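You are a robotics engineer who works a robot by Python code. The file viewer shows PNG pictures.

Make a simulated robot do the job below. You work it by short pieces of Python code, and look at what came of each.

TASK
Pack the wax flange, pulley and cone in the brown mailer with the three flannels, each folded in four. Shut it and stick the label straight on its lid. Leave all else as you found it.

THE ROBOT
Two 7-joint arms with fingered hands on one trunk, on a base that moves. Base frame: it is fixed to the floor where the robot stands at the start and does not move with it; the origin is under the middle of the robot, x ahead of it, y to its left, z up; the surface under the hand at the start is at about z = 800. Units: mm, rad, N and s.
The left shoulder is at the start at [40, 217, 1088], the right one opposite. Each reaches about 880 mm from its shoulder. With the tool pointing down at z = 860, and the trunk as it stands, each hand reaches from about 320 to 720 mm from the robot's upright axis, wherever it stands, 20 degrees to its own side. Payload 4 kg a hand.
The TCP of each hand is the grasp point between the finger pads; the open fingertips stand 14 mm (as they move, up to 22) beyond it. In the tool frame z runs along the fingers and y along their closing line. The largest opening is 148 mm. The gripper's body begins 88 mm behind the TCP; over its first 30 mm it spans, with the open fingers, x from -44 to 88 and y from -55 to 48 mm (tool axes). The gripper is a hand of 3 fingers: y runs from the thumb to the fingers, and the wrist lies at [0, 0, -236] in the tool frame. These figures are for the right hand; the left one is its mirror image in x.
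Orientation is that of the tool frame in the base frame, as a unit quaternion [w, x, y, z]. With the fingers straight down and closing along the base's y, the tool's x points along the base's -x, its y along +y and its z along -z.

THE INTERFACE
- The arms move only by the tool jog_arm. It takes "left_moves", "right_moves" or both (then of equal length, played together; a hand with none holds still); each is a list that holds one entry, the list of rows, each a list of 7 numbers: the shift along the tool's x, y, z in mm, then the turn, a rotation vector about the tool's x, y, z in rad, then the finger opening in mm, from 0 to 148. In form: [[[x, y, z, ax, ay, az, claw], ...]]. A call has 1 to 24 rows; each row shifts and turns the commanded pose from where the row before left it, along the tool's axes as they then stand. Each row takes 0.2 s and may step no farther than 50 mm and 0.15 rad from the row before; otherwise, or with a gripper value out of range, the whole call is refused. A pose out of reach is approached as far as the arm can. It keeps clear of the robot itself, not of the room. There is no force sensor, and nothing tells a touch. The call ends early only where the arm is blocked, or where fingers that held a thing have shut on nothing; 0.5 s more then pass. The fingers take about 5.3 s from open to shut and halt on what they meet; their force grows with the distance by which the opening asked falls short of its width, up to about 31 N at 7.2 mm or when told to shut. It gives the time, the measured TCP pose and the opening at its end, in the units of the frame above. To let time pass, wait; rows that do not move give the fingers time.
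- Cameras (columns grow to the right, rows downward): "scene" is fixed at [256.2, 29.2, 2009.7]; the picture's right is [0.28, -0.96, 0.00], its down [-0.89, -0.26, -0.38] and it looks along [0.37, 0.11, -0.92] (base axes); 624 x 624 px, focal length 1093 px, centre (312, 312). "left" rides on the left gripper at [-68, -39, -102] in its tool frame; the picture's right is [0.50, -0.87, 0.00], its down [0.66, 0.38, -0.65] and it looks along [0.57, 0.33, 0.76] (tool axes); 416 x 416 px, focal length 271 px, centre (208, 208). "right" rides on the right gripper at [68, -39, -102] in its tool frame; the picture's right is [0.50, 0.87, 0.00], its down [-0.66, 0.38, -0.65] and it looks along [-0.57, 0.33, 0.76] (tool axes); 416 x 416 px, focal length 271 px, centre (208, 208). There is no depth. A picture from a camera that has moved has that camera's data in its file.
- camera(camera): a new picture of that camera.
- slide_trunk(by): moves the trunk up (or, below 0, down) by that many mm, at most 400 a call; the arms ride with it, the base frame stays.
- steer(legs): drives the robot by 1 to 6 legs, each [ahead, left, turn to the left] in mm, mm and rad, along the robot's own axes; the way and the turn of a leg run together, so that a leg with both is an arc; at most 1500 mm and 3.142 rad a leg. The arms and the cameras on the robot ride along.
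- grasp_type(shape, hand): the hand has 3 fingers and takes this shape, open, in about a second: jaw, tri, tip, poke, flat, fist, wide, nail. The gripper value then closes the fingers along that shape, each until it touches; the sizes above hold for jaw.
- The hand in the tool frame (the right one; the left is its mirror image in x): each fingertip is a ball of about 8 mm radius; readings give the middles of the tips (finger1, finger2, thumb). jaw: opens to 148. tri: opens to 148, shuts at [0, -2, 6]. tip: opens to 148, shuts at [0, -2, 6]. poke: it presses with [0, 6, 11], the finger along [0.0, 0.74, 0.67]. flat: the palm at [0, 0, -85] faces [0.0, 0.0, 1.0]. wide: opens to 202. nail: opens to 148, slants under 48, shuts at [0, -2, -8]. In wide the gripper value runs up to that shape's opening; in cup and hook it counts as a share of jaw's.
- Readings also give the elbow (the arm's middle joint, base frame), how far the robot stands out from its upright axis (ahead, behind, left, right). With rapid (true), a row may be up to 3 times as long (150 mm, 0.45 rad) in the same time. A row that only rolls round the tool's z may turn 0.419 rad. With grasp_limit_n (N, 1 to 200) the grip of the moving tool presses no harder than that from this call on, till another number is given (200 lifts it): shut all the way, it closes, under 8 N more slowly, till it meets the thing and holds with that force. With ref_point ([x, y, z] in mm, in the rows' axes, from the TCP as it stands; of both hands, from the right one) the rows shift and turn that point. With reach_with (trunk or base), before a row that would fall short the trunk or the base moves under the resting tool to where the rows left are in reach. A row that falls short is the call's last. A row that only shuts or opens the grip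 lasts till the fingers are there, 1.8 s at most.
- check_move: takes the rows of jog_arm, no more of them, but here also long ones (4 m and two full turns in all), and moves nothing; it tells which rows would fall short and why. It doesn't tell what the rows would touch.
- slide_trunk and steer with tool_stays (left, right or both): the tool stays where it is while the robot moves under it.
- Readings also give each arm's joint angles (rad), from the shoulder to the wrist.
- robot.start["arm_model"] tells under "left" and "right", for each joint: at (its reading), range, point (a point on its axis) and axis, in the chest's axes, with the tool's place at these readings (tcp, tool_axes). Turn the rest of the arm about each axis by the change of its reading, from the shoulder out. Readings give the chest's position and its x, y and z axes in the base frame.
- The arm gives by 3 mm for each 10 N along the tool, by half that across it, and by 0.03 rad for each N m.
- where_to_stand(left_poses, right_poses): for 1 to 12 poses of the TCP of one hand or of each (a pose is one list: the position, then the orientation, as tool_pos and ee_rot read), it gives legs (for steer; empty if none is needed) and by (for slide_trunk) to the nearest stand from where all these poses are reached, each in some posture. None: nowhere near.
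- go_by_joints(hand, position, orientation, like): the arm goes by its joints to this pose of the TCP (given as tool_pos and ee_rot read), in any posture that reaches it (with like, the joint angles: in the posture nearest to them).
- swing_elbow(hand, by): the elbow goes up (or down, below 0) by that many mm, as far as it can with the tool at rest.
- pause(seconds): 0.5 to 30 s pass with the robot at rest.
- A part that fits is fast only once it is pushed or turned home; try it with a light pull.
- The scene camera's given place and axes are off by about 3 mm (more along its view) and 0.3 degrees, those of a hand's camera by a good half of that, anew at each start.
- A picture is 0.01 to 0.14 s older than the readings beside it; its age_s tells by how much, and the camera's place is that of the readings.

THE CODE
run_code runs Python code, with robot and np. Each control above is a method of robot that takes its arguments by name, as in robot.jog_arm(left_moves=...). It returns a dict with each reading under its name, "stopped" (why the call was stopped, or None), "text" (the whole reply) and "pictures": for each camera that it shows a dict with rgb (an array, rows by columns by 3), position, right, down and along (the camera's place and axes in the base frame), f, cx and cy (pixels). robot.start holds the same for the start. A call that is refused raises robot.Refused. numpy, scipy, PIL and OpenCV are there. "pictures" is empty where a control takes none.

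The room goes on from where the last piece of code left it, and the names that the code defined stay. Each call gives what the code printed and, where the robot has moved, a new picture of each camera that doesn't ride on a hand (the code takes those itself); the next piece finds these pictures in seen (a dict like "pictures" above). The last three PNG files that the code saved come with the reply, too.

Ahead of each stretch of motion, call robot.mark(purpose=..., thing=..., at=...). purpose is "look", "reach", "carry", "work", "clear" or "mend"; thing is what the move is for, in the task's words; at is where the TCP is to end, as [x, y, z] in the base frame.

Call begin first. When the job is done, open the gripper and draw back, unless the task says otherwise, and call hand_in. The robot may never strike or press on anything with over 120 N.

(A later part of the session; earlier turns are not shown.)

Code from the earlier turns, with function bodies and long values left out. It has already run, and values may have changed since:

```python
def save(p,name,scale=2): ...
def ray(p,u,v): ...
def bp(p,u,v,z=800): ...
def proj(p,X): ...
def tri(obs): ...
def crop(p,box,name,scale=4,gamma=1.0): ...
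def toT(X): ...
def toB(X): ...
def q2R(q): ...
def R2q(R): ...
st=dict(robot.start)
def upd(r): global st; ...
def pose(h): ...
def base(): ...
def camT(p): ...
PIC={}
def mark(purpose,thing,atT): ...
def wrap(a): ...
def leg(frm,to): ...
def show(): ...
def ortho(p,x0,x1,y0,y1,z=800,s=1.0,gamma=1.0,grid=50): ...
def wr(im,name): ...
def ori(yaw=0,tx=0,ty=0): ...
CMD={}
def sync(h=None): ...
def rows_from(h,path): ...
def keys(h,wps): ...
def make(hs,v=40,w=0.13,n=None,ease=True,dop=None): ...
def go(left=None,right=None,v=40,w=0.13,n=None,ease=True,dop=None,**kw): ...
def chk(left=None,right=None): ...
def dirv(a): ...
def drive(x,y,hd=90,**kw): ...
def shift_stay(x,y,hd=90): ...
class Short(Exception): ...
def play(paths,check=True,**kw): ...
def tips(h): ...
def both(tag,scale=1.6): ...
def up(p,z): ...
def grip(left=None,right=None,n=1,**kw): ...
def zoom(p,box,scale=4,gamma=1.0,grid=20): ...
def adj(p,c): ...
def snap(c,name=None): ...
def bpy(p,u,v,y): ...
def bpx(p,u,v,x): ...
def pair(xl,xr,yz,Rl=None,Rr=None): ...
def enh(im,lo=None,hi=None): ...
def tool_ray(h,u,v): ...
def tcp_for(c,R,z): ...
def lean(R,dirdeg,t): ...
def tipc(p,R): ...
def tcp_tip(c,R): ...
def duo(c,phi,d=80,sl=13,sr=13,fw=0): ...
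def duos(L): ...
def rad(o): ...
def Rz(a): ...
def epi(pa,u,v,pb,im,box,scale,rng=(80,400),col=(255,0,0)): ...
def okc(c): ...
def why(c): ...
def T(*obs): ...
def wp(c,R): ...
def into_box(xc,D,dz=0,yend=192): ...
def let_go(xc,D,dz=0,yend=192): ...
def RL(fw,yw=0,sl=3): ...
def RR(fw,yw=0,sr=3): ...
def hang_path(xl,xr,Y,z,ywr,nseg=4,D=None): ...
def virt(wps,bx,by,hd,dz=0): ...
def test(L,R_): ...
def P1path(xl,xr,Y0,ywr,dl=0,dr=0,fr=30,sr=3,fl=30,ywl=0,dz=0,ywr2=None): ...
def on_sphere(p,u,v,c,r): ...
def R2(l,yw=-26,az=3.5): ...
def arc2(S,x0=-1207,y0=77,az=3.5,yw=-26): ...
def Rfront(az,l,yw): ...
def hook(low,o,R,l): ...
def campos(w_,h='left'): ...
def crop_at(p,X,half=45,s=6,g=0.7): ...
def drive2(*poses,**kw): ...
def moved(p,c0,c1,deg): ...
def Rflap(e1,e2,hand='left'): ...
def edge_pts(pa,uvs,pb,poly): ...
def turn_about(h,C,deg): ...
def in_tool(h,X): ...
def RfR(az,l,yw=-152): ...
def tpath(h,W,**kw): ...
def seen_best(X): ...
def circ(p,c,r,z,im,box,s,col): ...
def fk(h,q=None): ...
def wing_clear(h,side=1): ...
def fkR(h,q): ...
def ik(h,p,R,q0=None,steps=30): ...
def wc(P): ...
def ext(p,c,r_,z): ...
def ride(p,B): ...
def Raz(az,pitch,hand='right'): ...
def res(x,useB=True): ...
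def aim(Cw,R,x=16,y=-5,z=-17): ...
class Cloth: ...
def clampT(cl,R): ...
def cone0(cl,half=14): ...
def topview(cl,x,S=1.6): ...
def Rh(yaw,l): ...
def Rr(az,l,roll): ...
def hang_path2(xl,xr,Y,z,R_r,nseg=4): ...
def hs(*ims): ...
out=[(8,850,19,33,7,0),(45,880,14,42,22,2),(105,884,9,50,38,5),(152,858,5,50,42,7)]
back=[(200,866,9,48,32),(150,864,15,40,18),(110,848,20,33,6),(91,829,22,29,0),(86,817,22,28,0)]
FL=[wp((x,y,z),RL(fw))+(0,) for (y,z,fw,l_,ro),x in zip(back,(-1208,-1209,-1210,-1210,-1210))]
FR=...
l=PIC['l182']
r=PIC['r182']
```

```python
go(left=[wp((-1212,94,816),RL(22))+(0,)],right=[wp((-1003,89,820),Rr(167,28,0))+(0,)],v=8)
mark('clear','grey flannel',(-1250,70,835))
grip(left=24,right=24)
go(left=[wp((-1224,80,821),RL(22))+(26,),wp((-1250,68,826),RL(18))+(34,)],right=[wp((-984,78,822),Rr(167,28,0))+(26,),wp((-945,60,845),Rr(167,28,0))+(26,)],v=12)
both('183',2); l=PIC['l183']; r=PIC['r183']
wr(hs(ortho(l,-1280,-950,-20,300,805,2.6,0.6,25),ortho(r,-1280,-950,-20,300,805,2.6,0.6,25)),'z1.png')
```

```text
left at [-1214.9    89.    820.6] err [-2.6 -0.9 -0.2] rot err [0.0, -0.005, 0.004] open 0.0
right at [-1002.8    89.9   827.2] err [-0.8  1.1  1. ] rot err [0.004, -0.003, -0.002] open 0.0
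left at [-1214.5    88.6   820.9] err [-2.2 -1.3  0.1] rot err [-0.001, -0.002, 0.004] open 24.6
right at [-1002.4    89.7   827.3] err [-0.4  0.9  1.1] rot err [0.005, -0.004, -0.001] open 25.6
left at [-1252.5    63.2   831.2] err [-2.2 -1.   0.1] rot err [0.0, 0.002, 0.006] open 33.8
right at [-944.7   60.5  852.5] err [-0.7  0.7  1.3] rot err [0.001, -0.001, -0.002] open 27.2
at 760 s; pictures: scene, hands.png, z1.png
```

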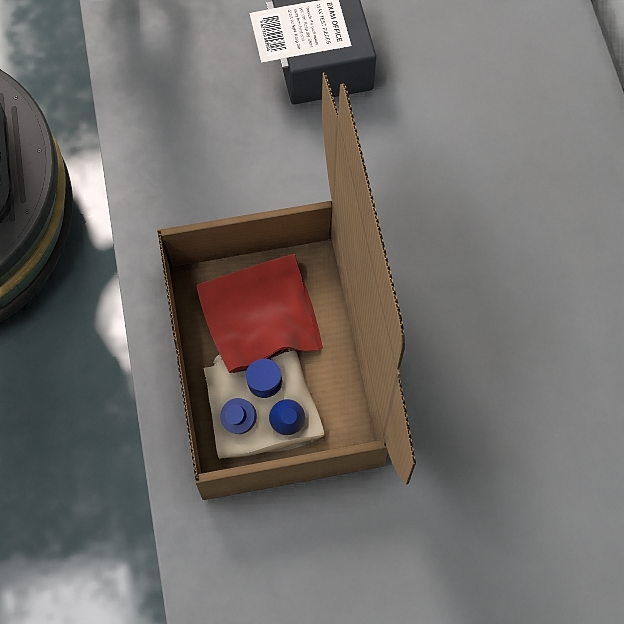

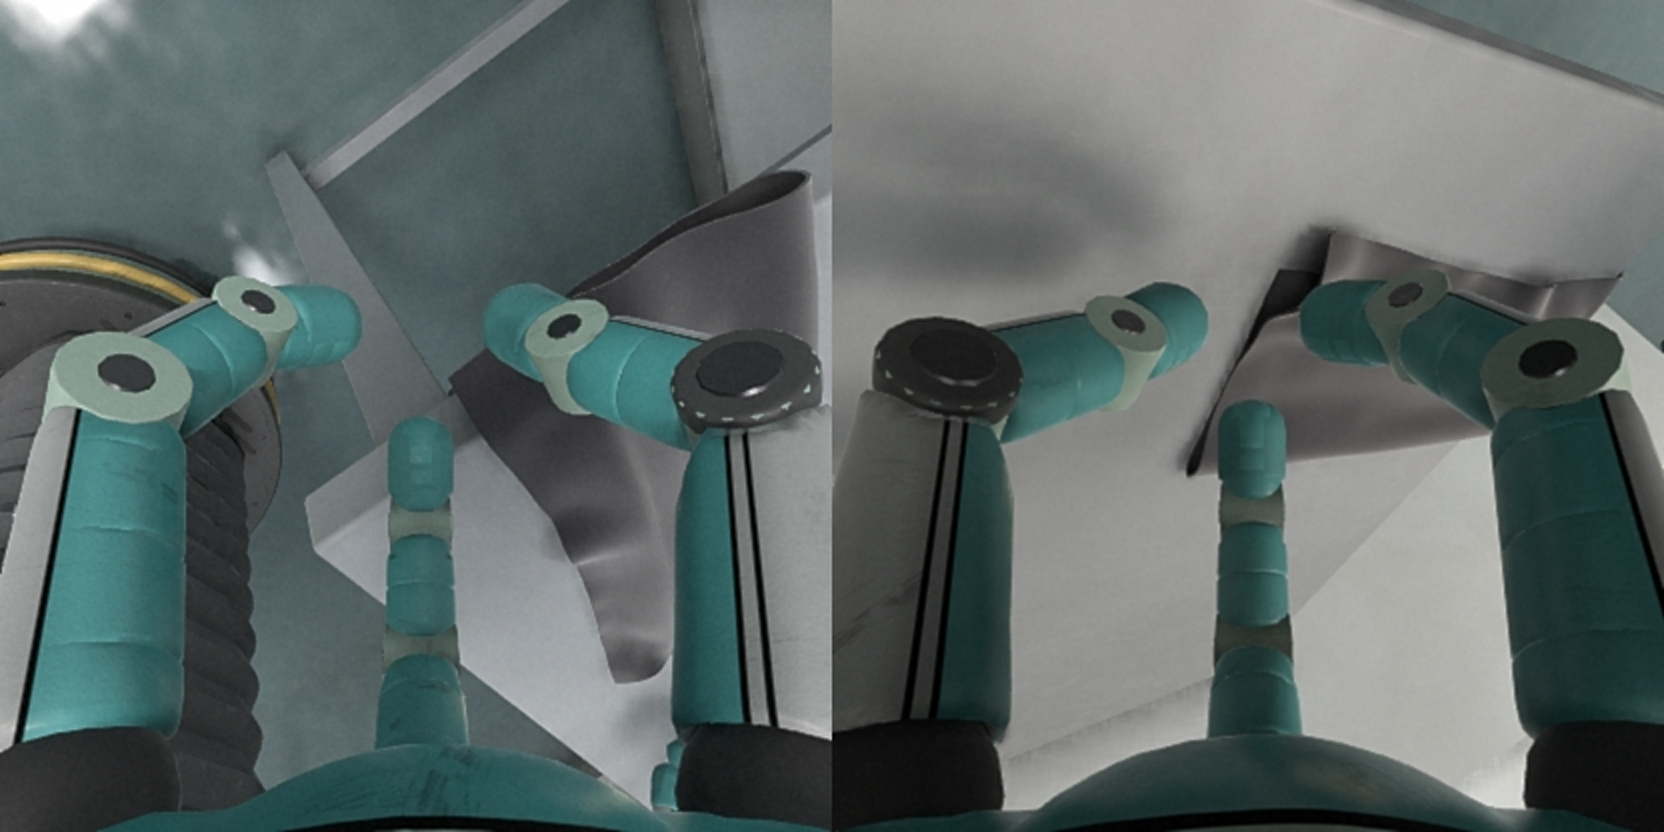

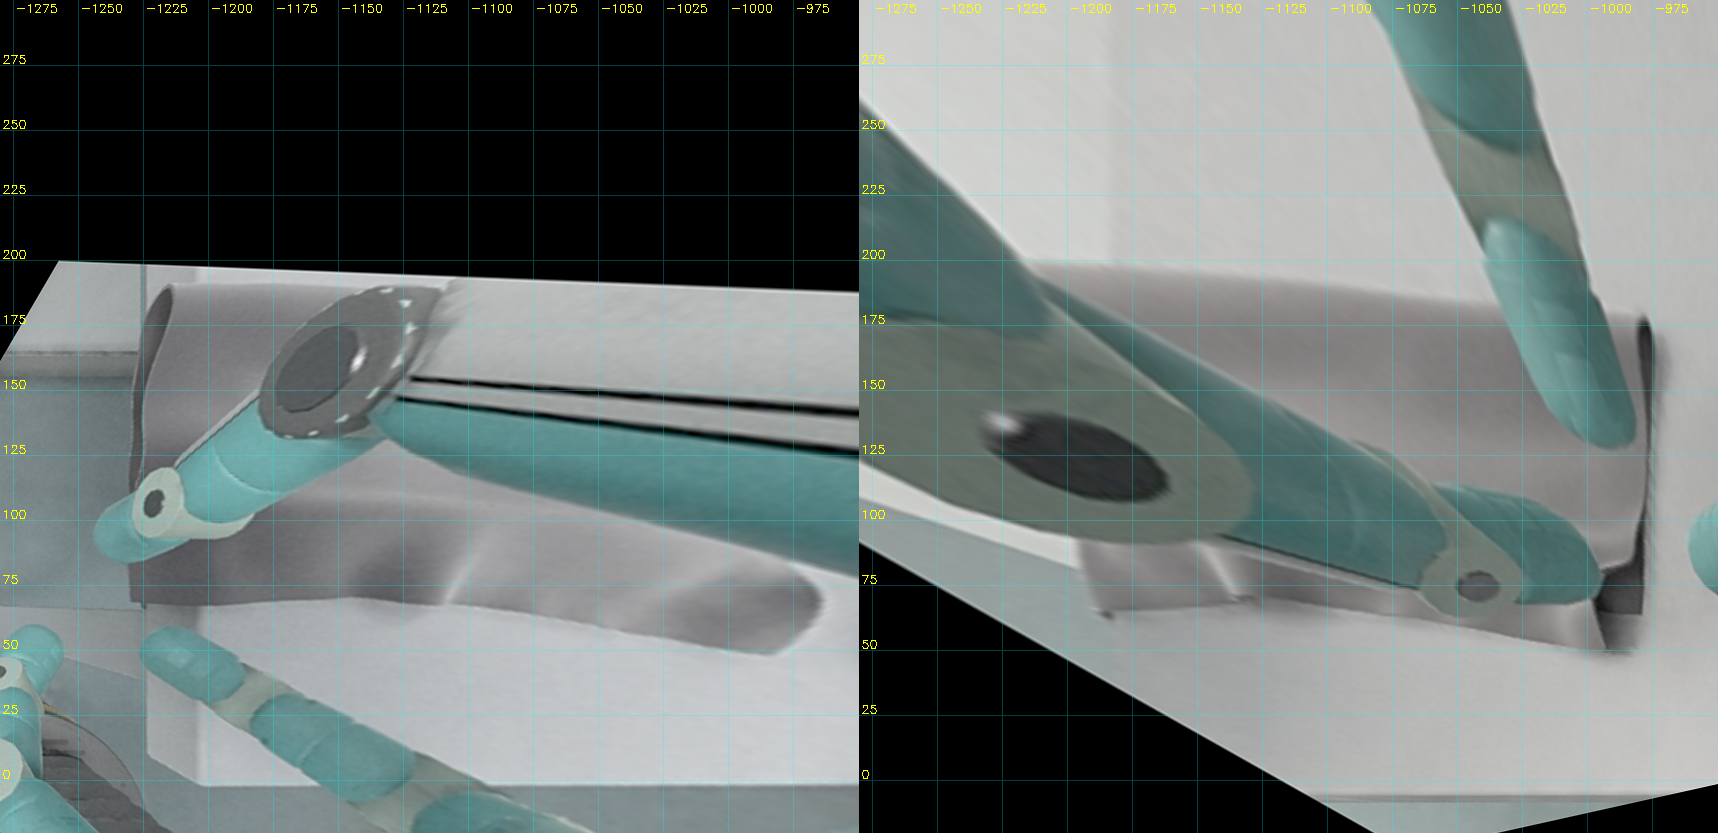

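```python
b=base(); B0=(b[0],b[1],np.degrees(b[2]))
az=-3; Rk=Rz(az)@lean(ori(-28),0,76); Yc=132
Wl=[wp((-1285,95,815),Rz(az)@lean(ori(-14),0,42))+(60,),hook((-1268,Yc+3,750),84,Rk,76)]
Wk=[hook((-1240,Yc+2,749),84,Rk,76),hook((-1204,Yc,750),84,Rk,76),hook((-1210,Yc,766),70,Rk,76),hook((-1211,Yc,786),34,Rk,76)]
S=[(-1212,835,62),(-1182,880,36),(-1138,903,12),(-1097,903,-4),(-1058,889,-15),(-1030,858,-25),(-1020,830,-30)]
A2=arc2(S,-1207,Yc,az,-28)
Wr=[wp((-860,30,900),Rz(0)@lean(ori(-50),180,16))+(26,),wp((-720,-5,930),ori(-10))+(26,)]
cur=[(CMD['left'][0],CMD['left'][1])]; curR=[(CMD['right'][0],CMD['right'][1])]
for dz in (-150,-210):
    print(dz,test(virt(cur+Wl,*B0,dz=dz),virt(curR+Wr,*B0,dz=dz)),test(virt(cur+Wl+Wk+A2,*B0,dz=dz),virt(curR+Wr+Wr[-1:]*11,*B0,dz=dz)))
```

```text
-150 (True, []) (True, [])
-210 (True, []) (True, [])
at 760 s; pictures: scene
```

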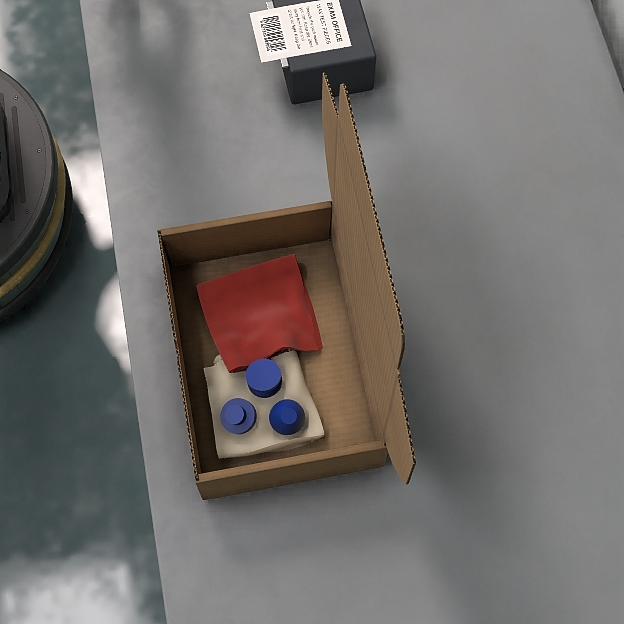

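```python
mark('reach','grey flannel',(-1212,Yc,803))
r_=upd(robot.slide_trunk(by=-200,tool_stays='both')); sync(); print(r_.get('stopped')); show()
go(left=Wl,right=Wr,v=24,w=0.12,dop=8)
both('184',2); l=PIC['l184']; r=PIC['r184']; print(np.round(tips('left')))
```

```text
None
t 763.5 base [-1058.  -421.] 89.9 chest z 1109.8
left [-1252.3    63.    831.8] y [ 0.01 -0.95 -0.31] z [ 0.05  0.31 -0.95] open 33.8 jaw q [0.962, 0.738, -0.937, 2.149, 1.801, -2.241, -1.211] elb [-1498.  -131.   961.]
right [-945.5   59.1  853.3] y [-0.86  0.2   0.47] z [-0.45  0.11 -0.88] open 27.2 jaw q [2.039, 0.592, -2.433, 1.969, -1.297, 0.501, 2.632] elb [-650.  -91. 1232.]
left at [-1261.5   133.8   797.8] err [ 0.8  0.9 -0.3] rot err [-0.003, -0.001, -0.007] open 83.2
right at [-719.3   -6.6  934.4] err [ 1.1  0.4 -1.6] rot err [-0.006, 0.0, 0.001] open 27.2
[[-1268.   132.   749.]
 [-1251.    91.   822.]
 [-1248.   177.   819.]]
at 768 s; pictures: scene, hands.png
```

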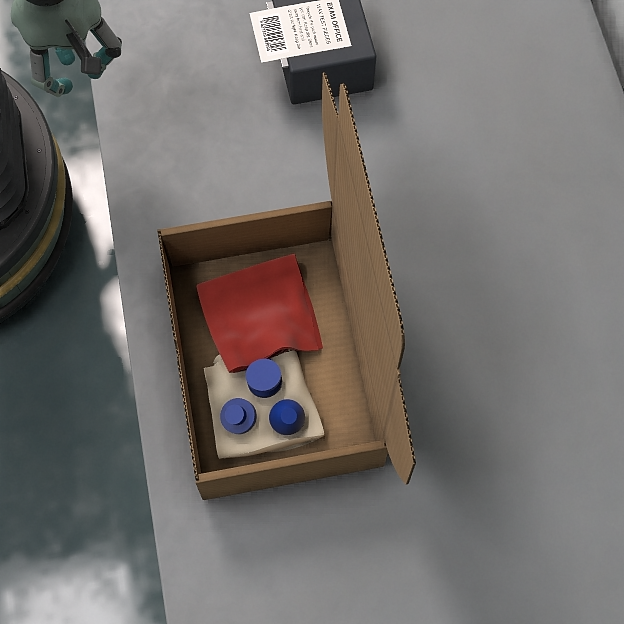

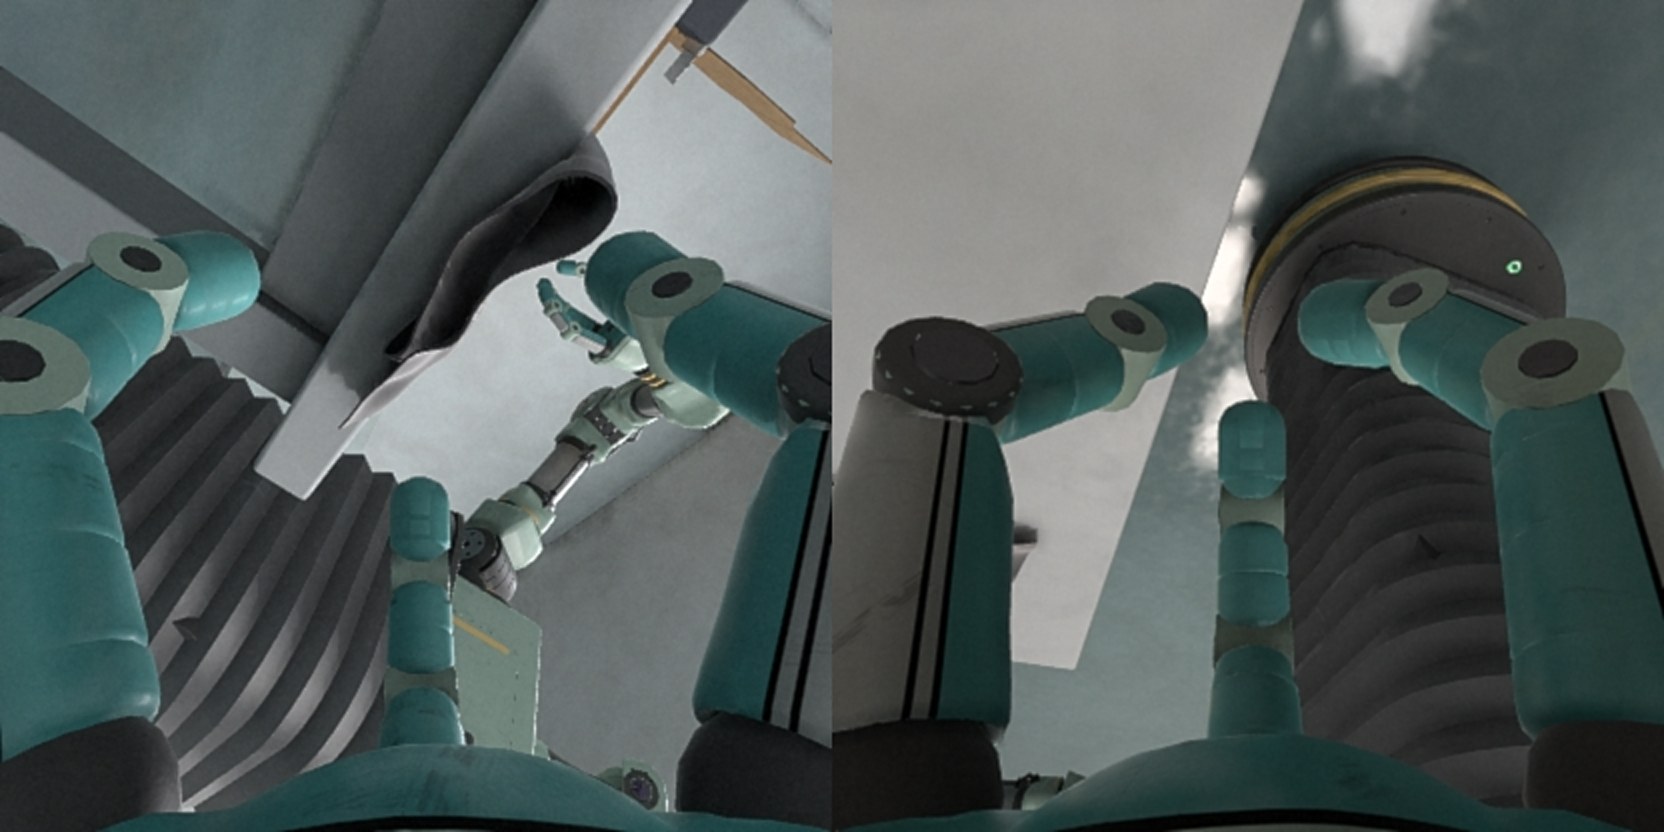

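```python
l0=PIC['l183']; l1=PIC['l182']
wr(hs(zoom(l,[160,50,320,230],5.5,0.4,10),zoom(l0,[215,70,416,250],4.6,0.5,10)),'z1.png')
```

```text
at 768 s; pictures: z1.png
```

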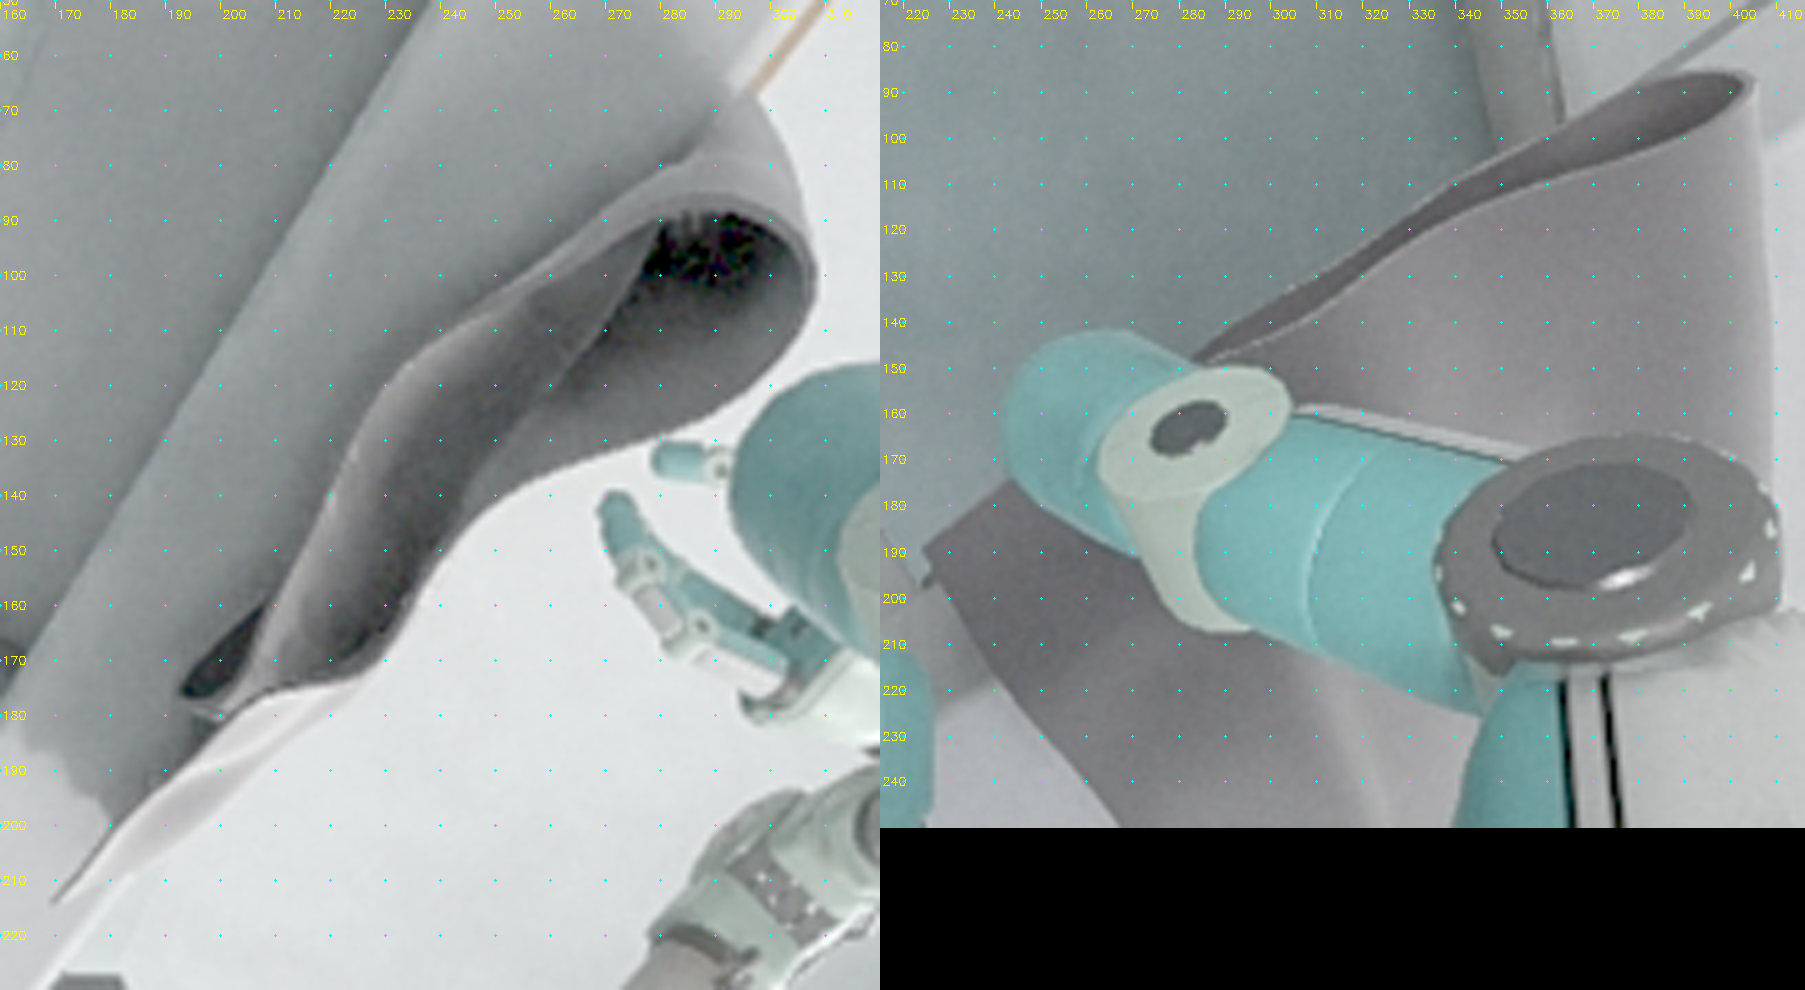

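```python
print('lower'); El=edge_pts(l,[(285,88),(270,93),(250,103),(235,114),(224,131),(214,151)],l0,[(400,86),(385,88),(365,97),(340,111),(315,128),(283,148),(260,163)])
print('upper'); Eu=edge_pts(l,[(307,105),(297,120),(280,129),(255,137),(240,151),(230,169)],l0,[(404,90),(395,97),(375,104),(350,112),(330,121),(310,138),(283,150),(260,163)])
print(T((l,170,214),(l0,224,190)))
```

```text
lower
(285, 88) [-1220.   181.   800.] 0.0
(270, 93) [-1219.   175.   796.] 0.3
(250, 103) [-1217.   165.   791.] 0.2
(235, 114) [-1216.   155.   788.] 0.2
(224, 131) [-1216.   143.   789.] 0.1
(214, 151) [-1219.   130.   791.] 0.1
upper
(307, 105) [-1221.   181.   814.] 0.2
(297, 120) [-1223.   173.   815.] 0.2
(280, 129) [-1223.   165.   811.] 0.3
(255, 137) [-1223.   154.   804.] 0.0
(240, 151) [-1224.   142.   802.] 0.1
(230, 169) [-1224.   130.   804.] 0.3
[-1220.    68.   791.] err 0.1 from left 78
[-1219.54    68.47   791.48]
at 768 s; pictures: none, as the robot has not moved
```

```python
Yc=139
go(left=[hook((-1236,Yc+1,752),80,Rk,76),hook((-1212,Yc,758),76,Rk,76),hook((-1210.5,Yc,772),62,Rk,76)],v=12,dop=6)
print(np.round(tips('left'),1))
l=snap('left','l185'); wr(zoom(l,[100,80,340,320],4,0.4,20),'z1.png')
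```

```text
left at [-1207.4   137.    809.4] err [ 0.1 -0.  -0. ] rot err [-0.002, 0.001, -0.006] open 62.2
[[-1211.6   136.8   770.1]
 [-1199.4   103.4   828.7]
 [-1195.4   170.    825. ]]
at 770 s; pictures: scene, z1.png
```

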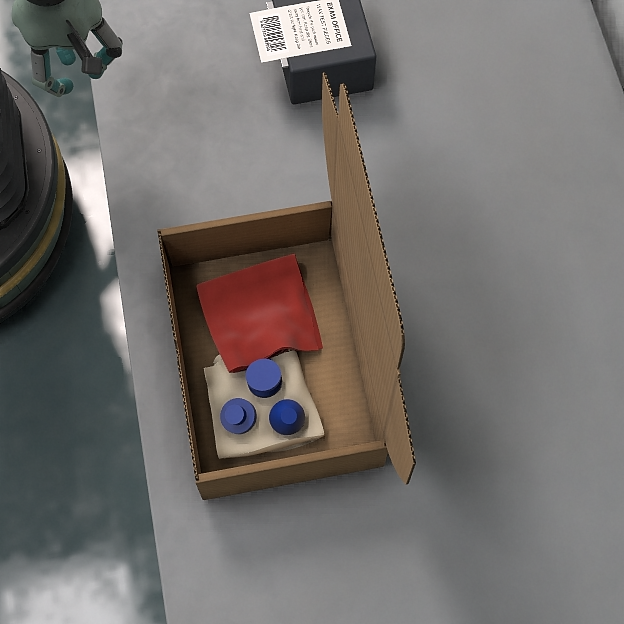

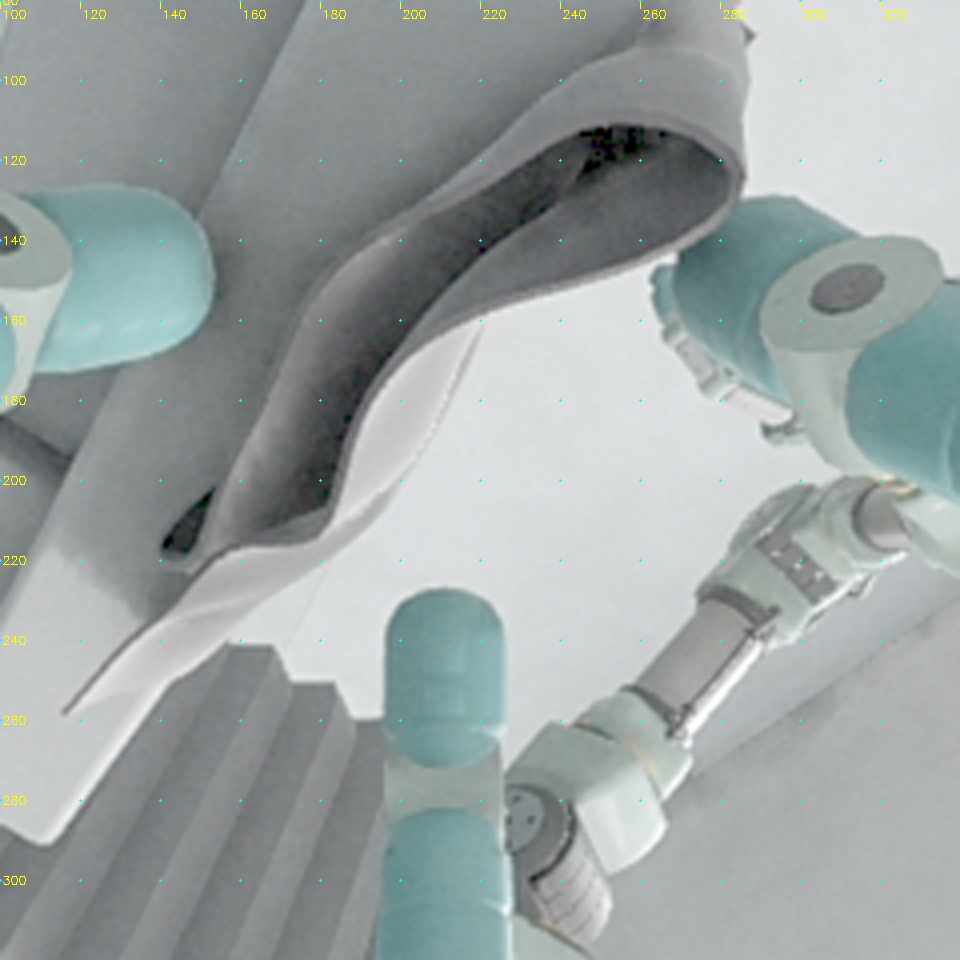

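```python
l4=PIC['l184']
Es=edge_pts(l,[(168,95),(150,133),(118,196)],l4,[(236,50),(200,113),(164,175),(128,232)])
print(np.round(edge_pts(l,[(200,138),(182,150),(172,170)],l4,[(285,88),(270,93),(250,103),(235,114),(224,131),(214,151),(207,168)]),1))
```

```text
(168, 95) [-1195.   158.   770.] 0.0
(150, 133) [-1196.   138.   770.] 0.0
(118, 196) [-1204.    98.   772.] 0.0
(200, 138) [-1157.   131.   791.] 0.0
(182, 150) [-1214.   151.   788.] 0.0
(172, 170) [-1213.   139.   789.] 0.0
[[-1156.8   131.4   790.9]
 [-1214.5   151.1   788.3]
 [-1213.2   139.2   789.1]]
at 770 s; pictures: none, as the robot has not moved
```

```python
go(left=[hook((-1207.5,Yc,776),58,Rk,76),hook((-1207.8,Yc,786),44,Rk,76),hook((-1208,Yc,795),34,Rk,76)],v=6,dop=5)
print(np.round(tips('left'),1))
l=snap('left','l186'); wr(zoom(l,[120,100,320,300],5,0.4,20),'z1.png')
```

```text
left at [-1208.4   137.5   817.9] err [-0.   0.2 -0.9] rot err [-0.002, 0.001, -0.006] open 35.2
[[-1209.6   137.2   796.9]
 [-1203.1   119.6   827.6]
 [-1201.1   157.1   827.6]]
at 772 s; pictures: scene, z1.png
```

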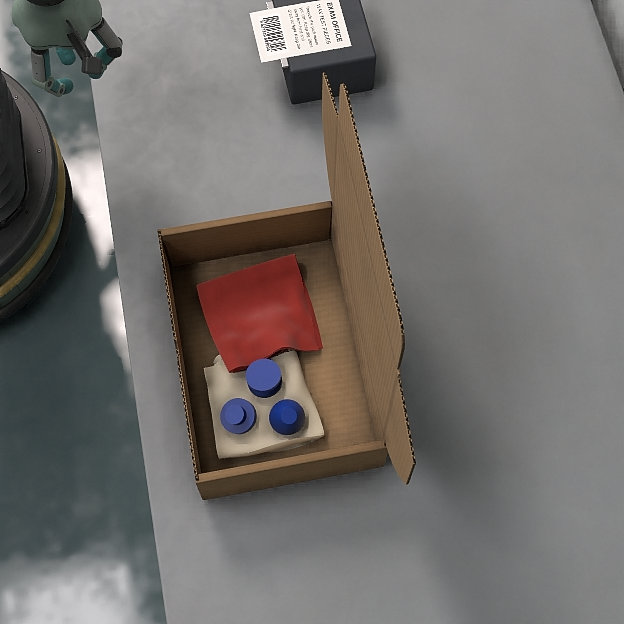

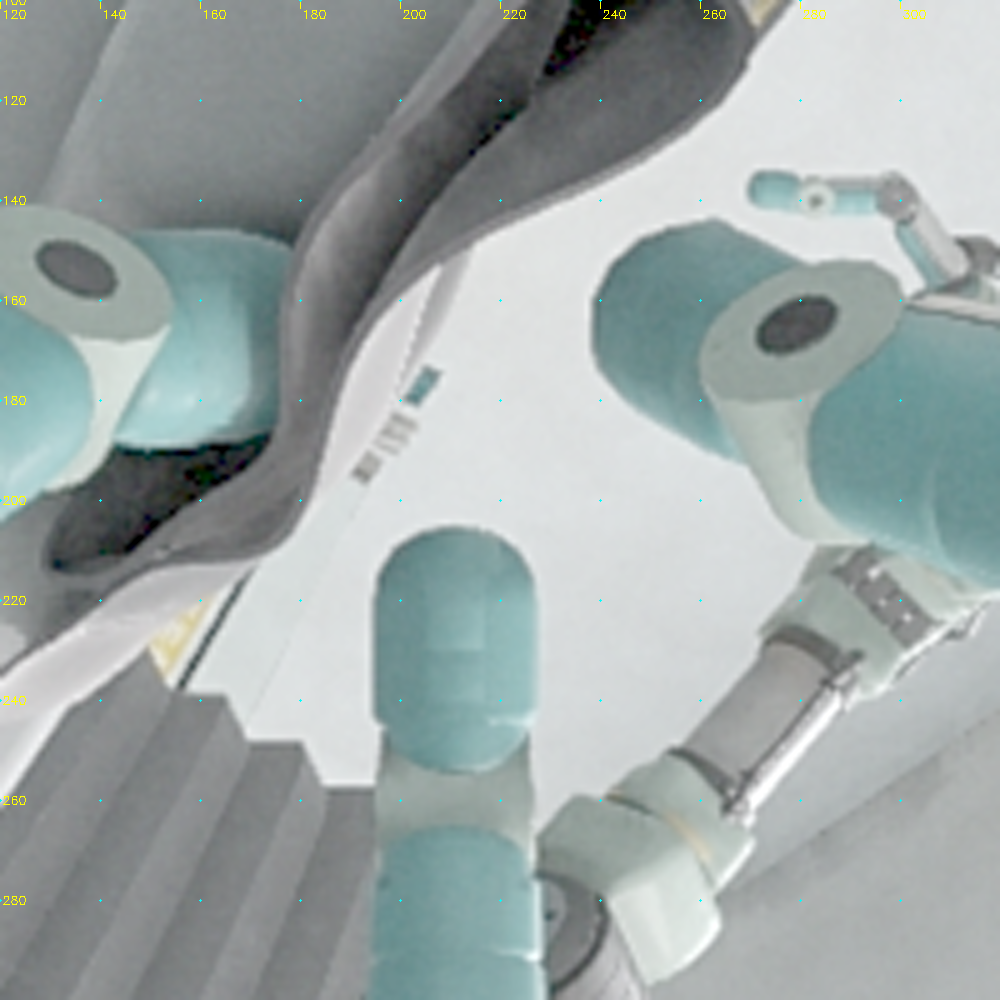

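```python
go(left=[hook((-1205.5,Yc,797),34,Rk,76)],v=6)
grip(left=0,grasp_limit_n=12)
print(np.round(tips('left'),1),st['left_fingertips'])
l=snap('left','l187'); wr(zoom(l,[120,100,320,300],5,0.4,20),'z1.png')
```

```text
left at [-1208.    137.3   820.2] err [-2.2  0.  -0.6] rot err [-0.004, 0.001, -0.005] open 33.4
left at [-1212.6   137.1   818.5] err [-6.8 -0.1 -2.3] rot err [-0.005, 0.01, -0.001] open 0.0
[[-1209.2   136.9   800.4]
 [-1202.9   128.    819.4]
 [-1203.5   141.3   819.1]] [[-14.7, 7.8, 7.8], [7.0, 6.0, 9.6], [0.3, -5.4, 8.4]]
at 775 s; pictures: scene, z1.png
```

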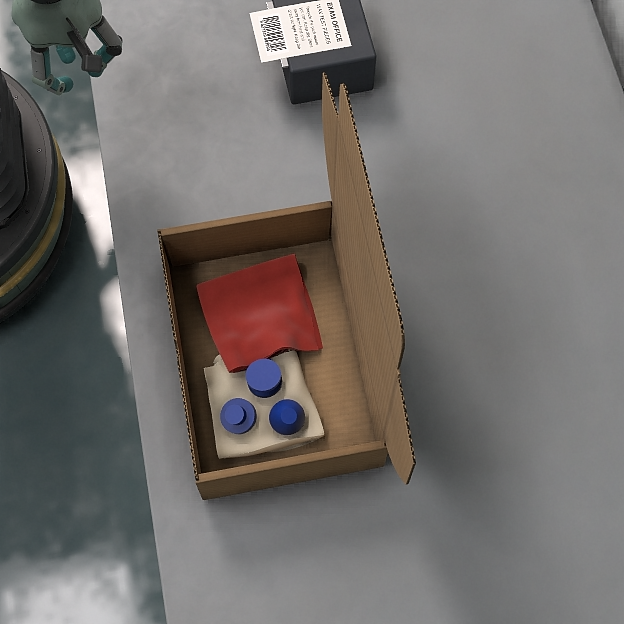

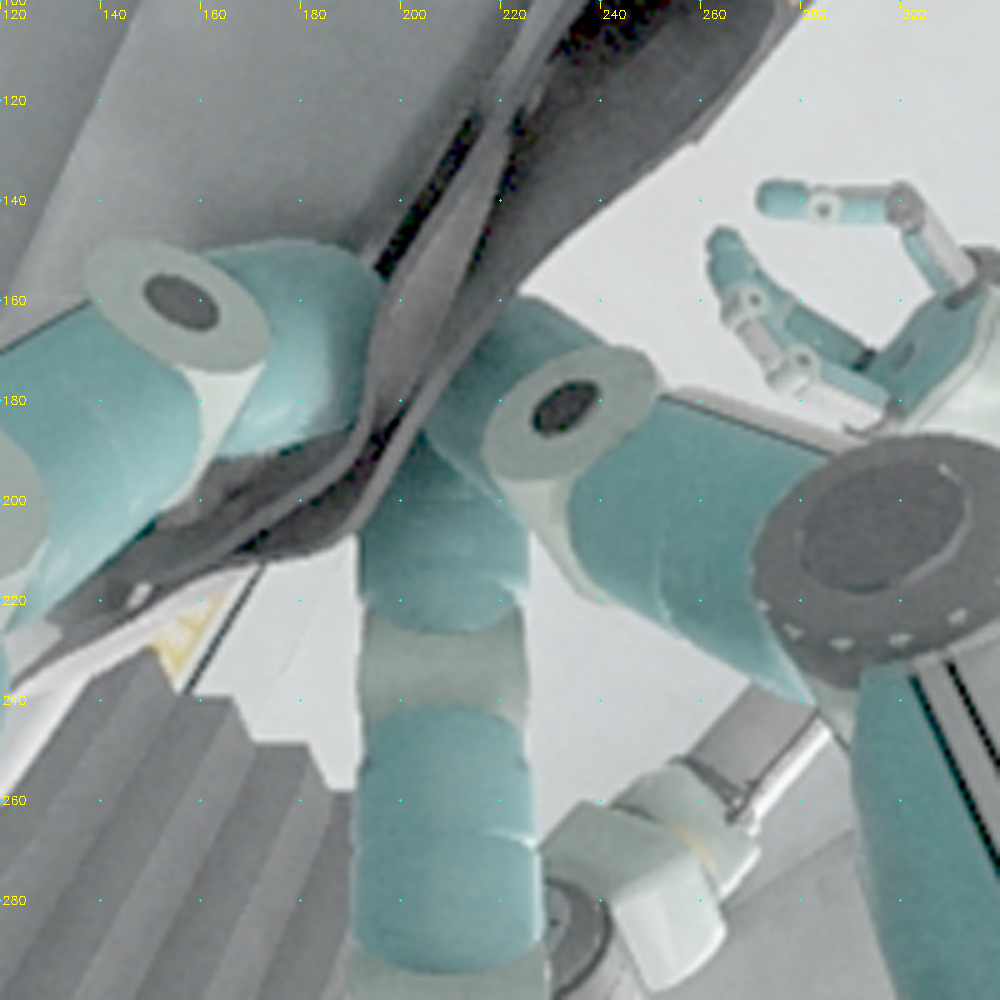

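```python
c=tipc(*CMD['left'])
go(left=[wp(c+[-7,0,2],Rk)+(0,)],v=5)
print(np.round(tips('left'),1),st['left_fingertips'])
l=snap('left','l188'); wr(zoom(l,[100,80,320,300],4.5,0.35,20),'z1.png')
```

```text
left at [-1212.6   137.3   822.8] err [ 0.2  0.  -0. ] rot err [-0.004, -0.001, -0.005] open 0.0
[[-1206.5   136.3   807.2]
 [-1203.9   130.2   824.5]
 [-1203.6   141.4   823.5]] [[-11.8, 6.9, 9.7], [6.5, 4.0, 8.5], [0.3, -5.4, 8.4]]
at 776 s; pictures: scene, z1.png
```

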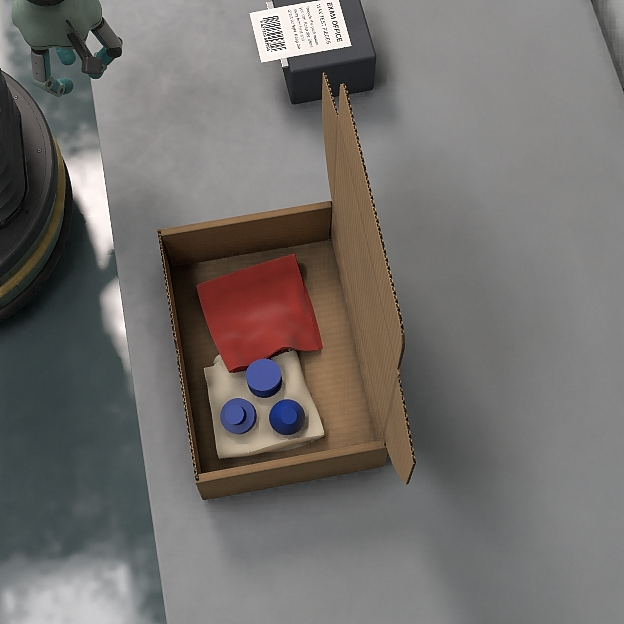

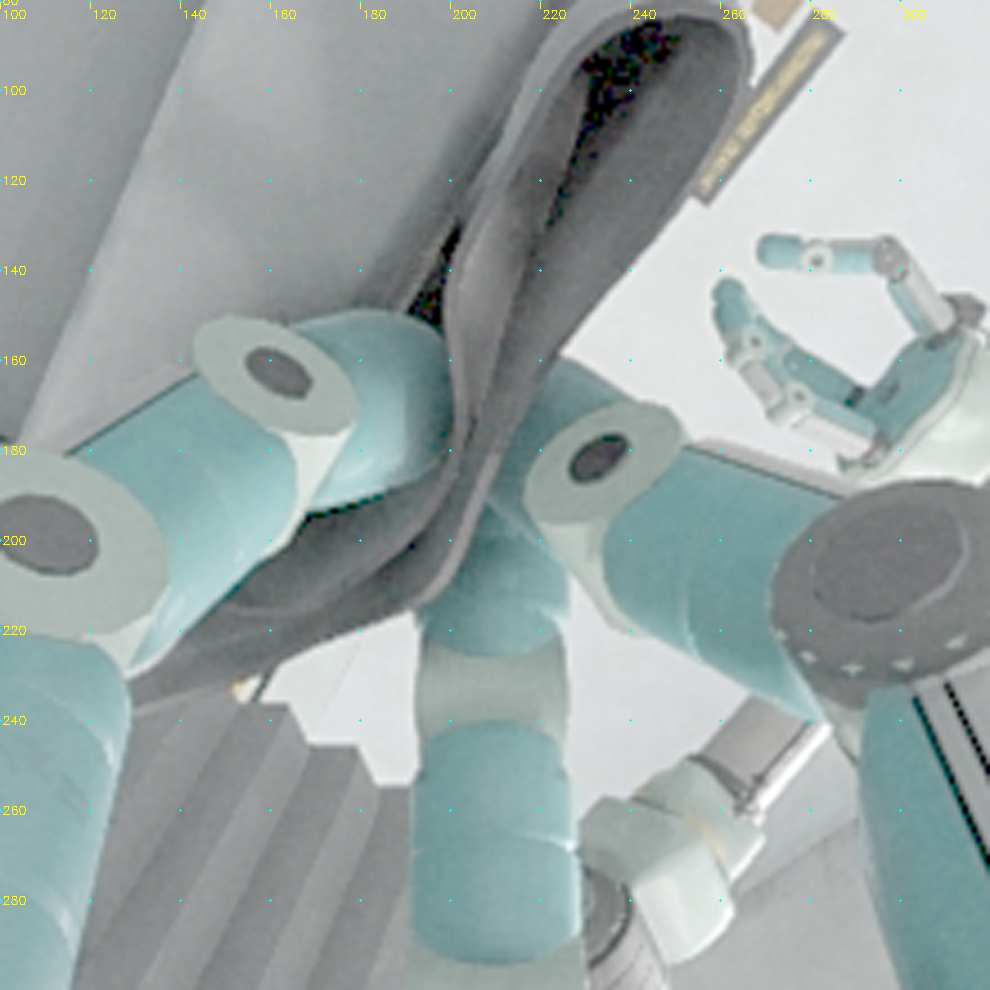

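```python
az=-3.5
S=[(-1209,838,62),(-1182,880,36),(-1138,903,12),(-1097,903,-4)]
mark('work','grey flannel',(-1014,127,826))
go(left=[w_+(0,) for w_ in arc2(S,-1207,Yc,az,-28)],v=13,w=0.1)
both('189',2); r=PIC['r189']; print(st['left_fingertips'])
```

```text
left at [-1098.2   130.1   908.7] err [-0.6 -0.4 -0.4] rot err [-0.004, -0.003, -0.005] open 0.0
[[-11.8, 6.9, 9.7], [6.0, 5.1, 8.7], [0.2, -3.8, 8.3]]
at 780 s; pictures: scene, hands.png
```

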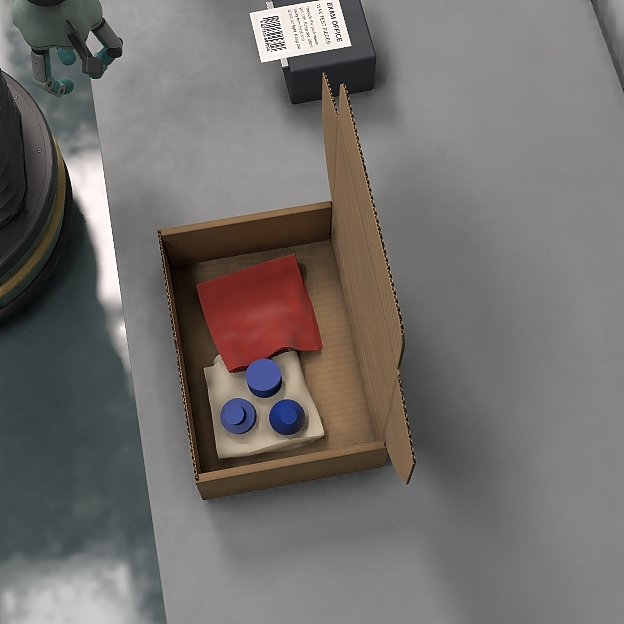

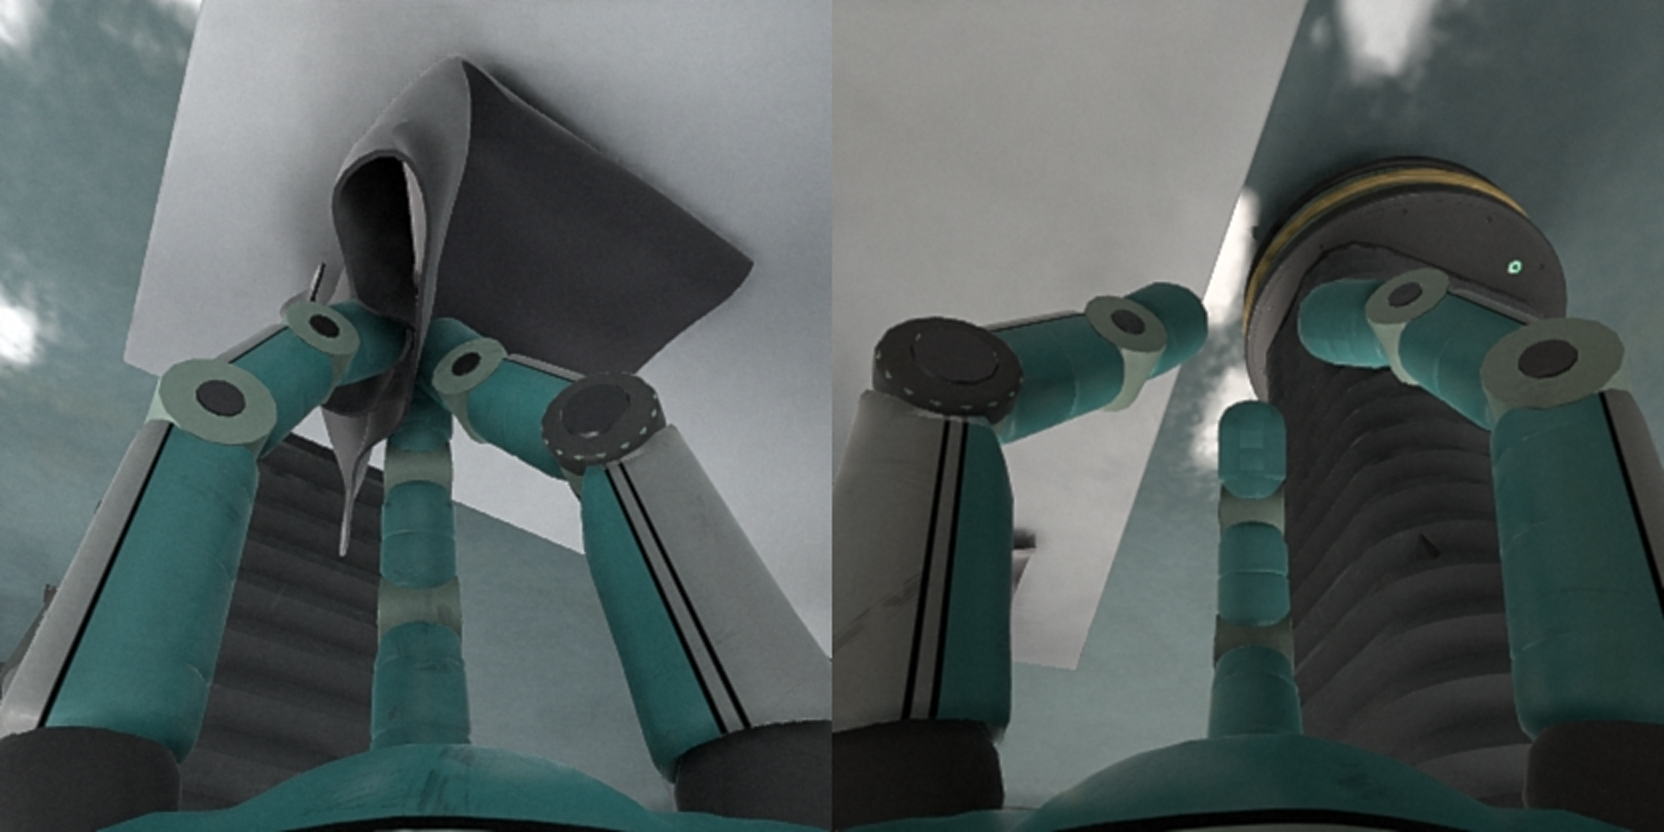

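```python
l=PIC['l189']
wr(hs(zoom(l,[120,10,290,290],3.6,0.5,20),ortho(l,-1230,-930,0,260,805,3,0.6,25)),'z1.png')
print(np.round(bp(l,376,131,808)),np.round(bp(l,231,29,806)))
```

```text
[-986.  179.  808.] [-1117.   181.   806.]
at 780 s; pictures: z1.png
```

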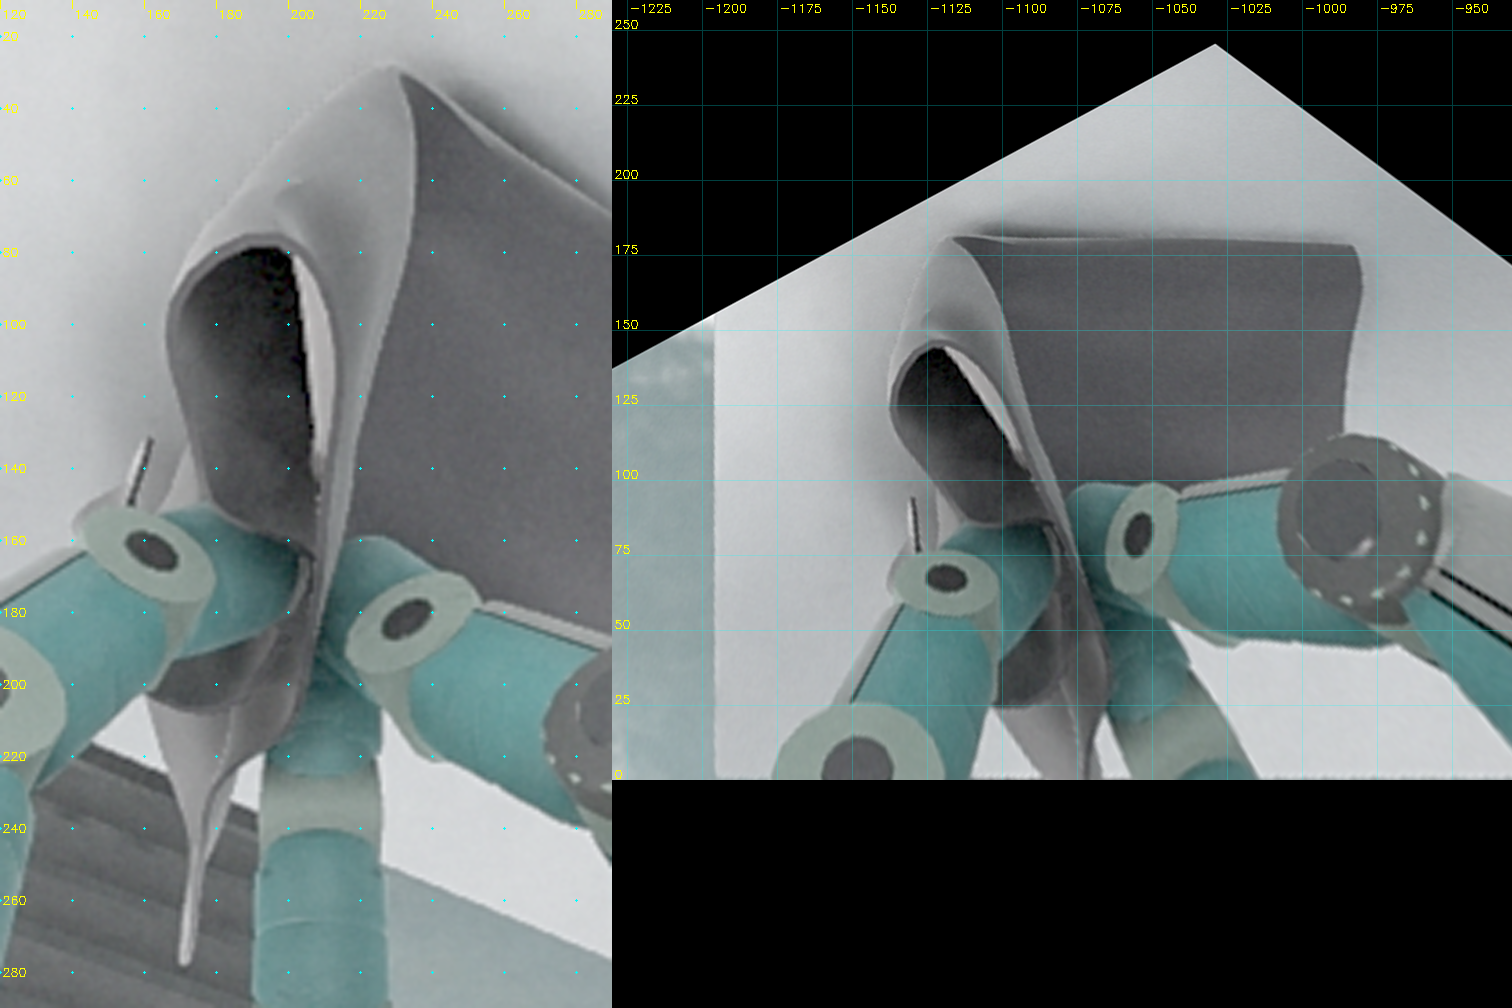

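```python
S=[(-1058,889,-15),(-1029,858,-25),(-1018,832,-30),(-1017,821,-30)]
go(left=[w_+(0,) for w_ in arc2(S,-1207,Yc,az,-28)],v=12,w=0.1)
both('190',2); l=PIC['l190']; print(st['left_fingertips'])
wr(ortho(l,-1200,-900,0,260,808,3,0.6,25),'z1.png')
```

```text
left at [-1015.2   124.8   826.6] err [-0.3 -0.7 -0.1] rot err [0.001, -0.001, -0.004] open 0.0
[[-11.8, 6.9, 9.7], [4.9, 3.6, 8.8], [0.2, -3.8, 8.3]]
at 784 s; pictures: scene, hands.png, z1.png
```

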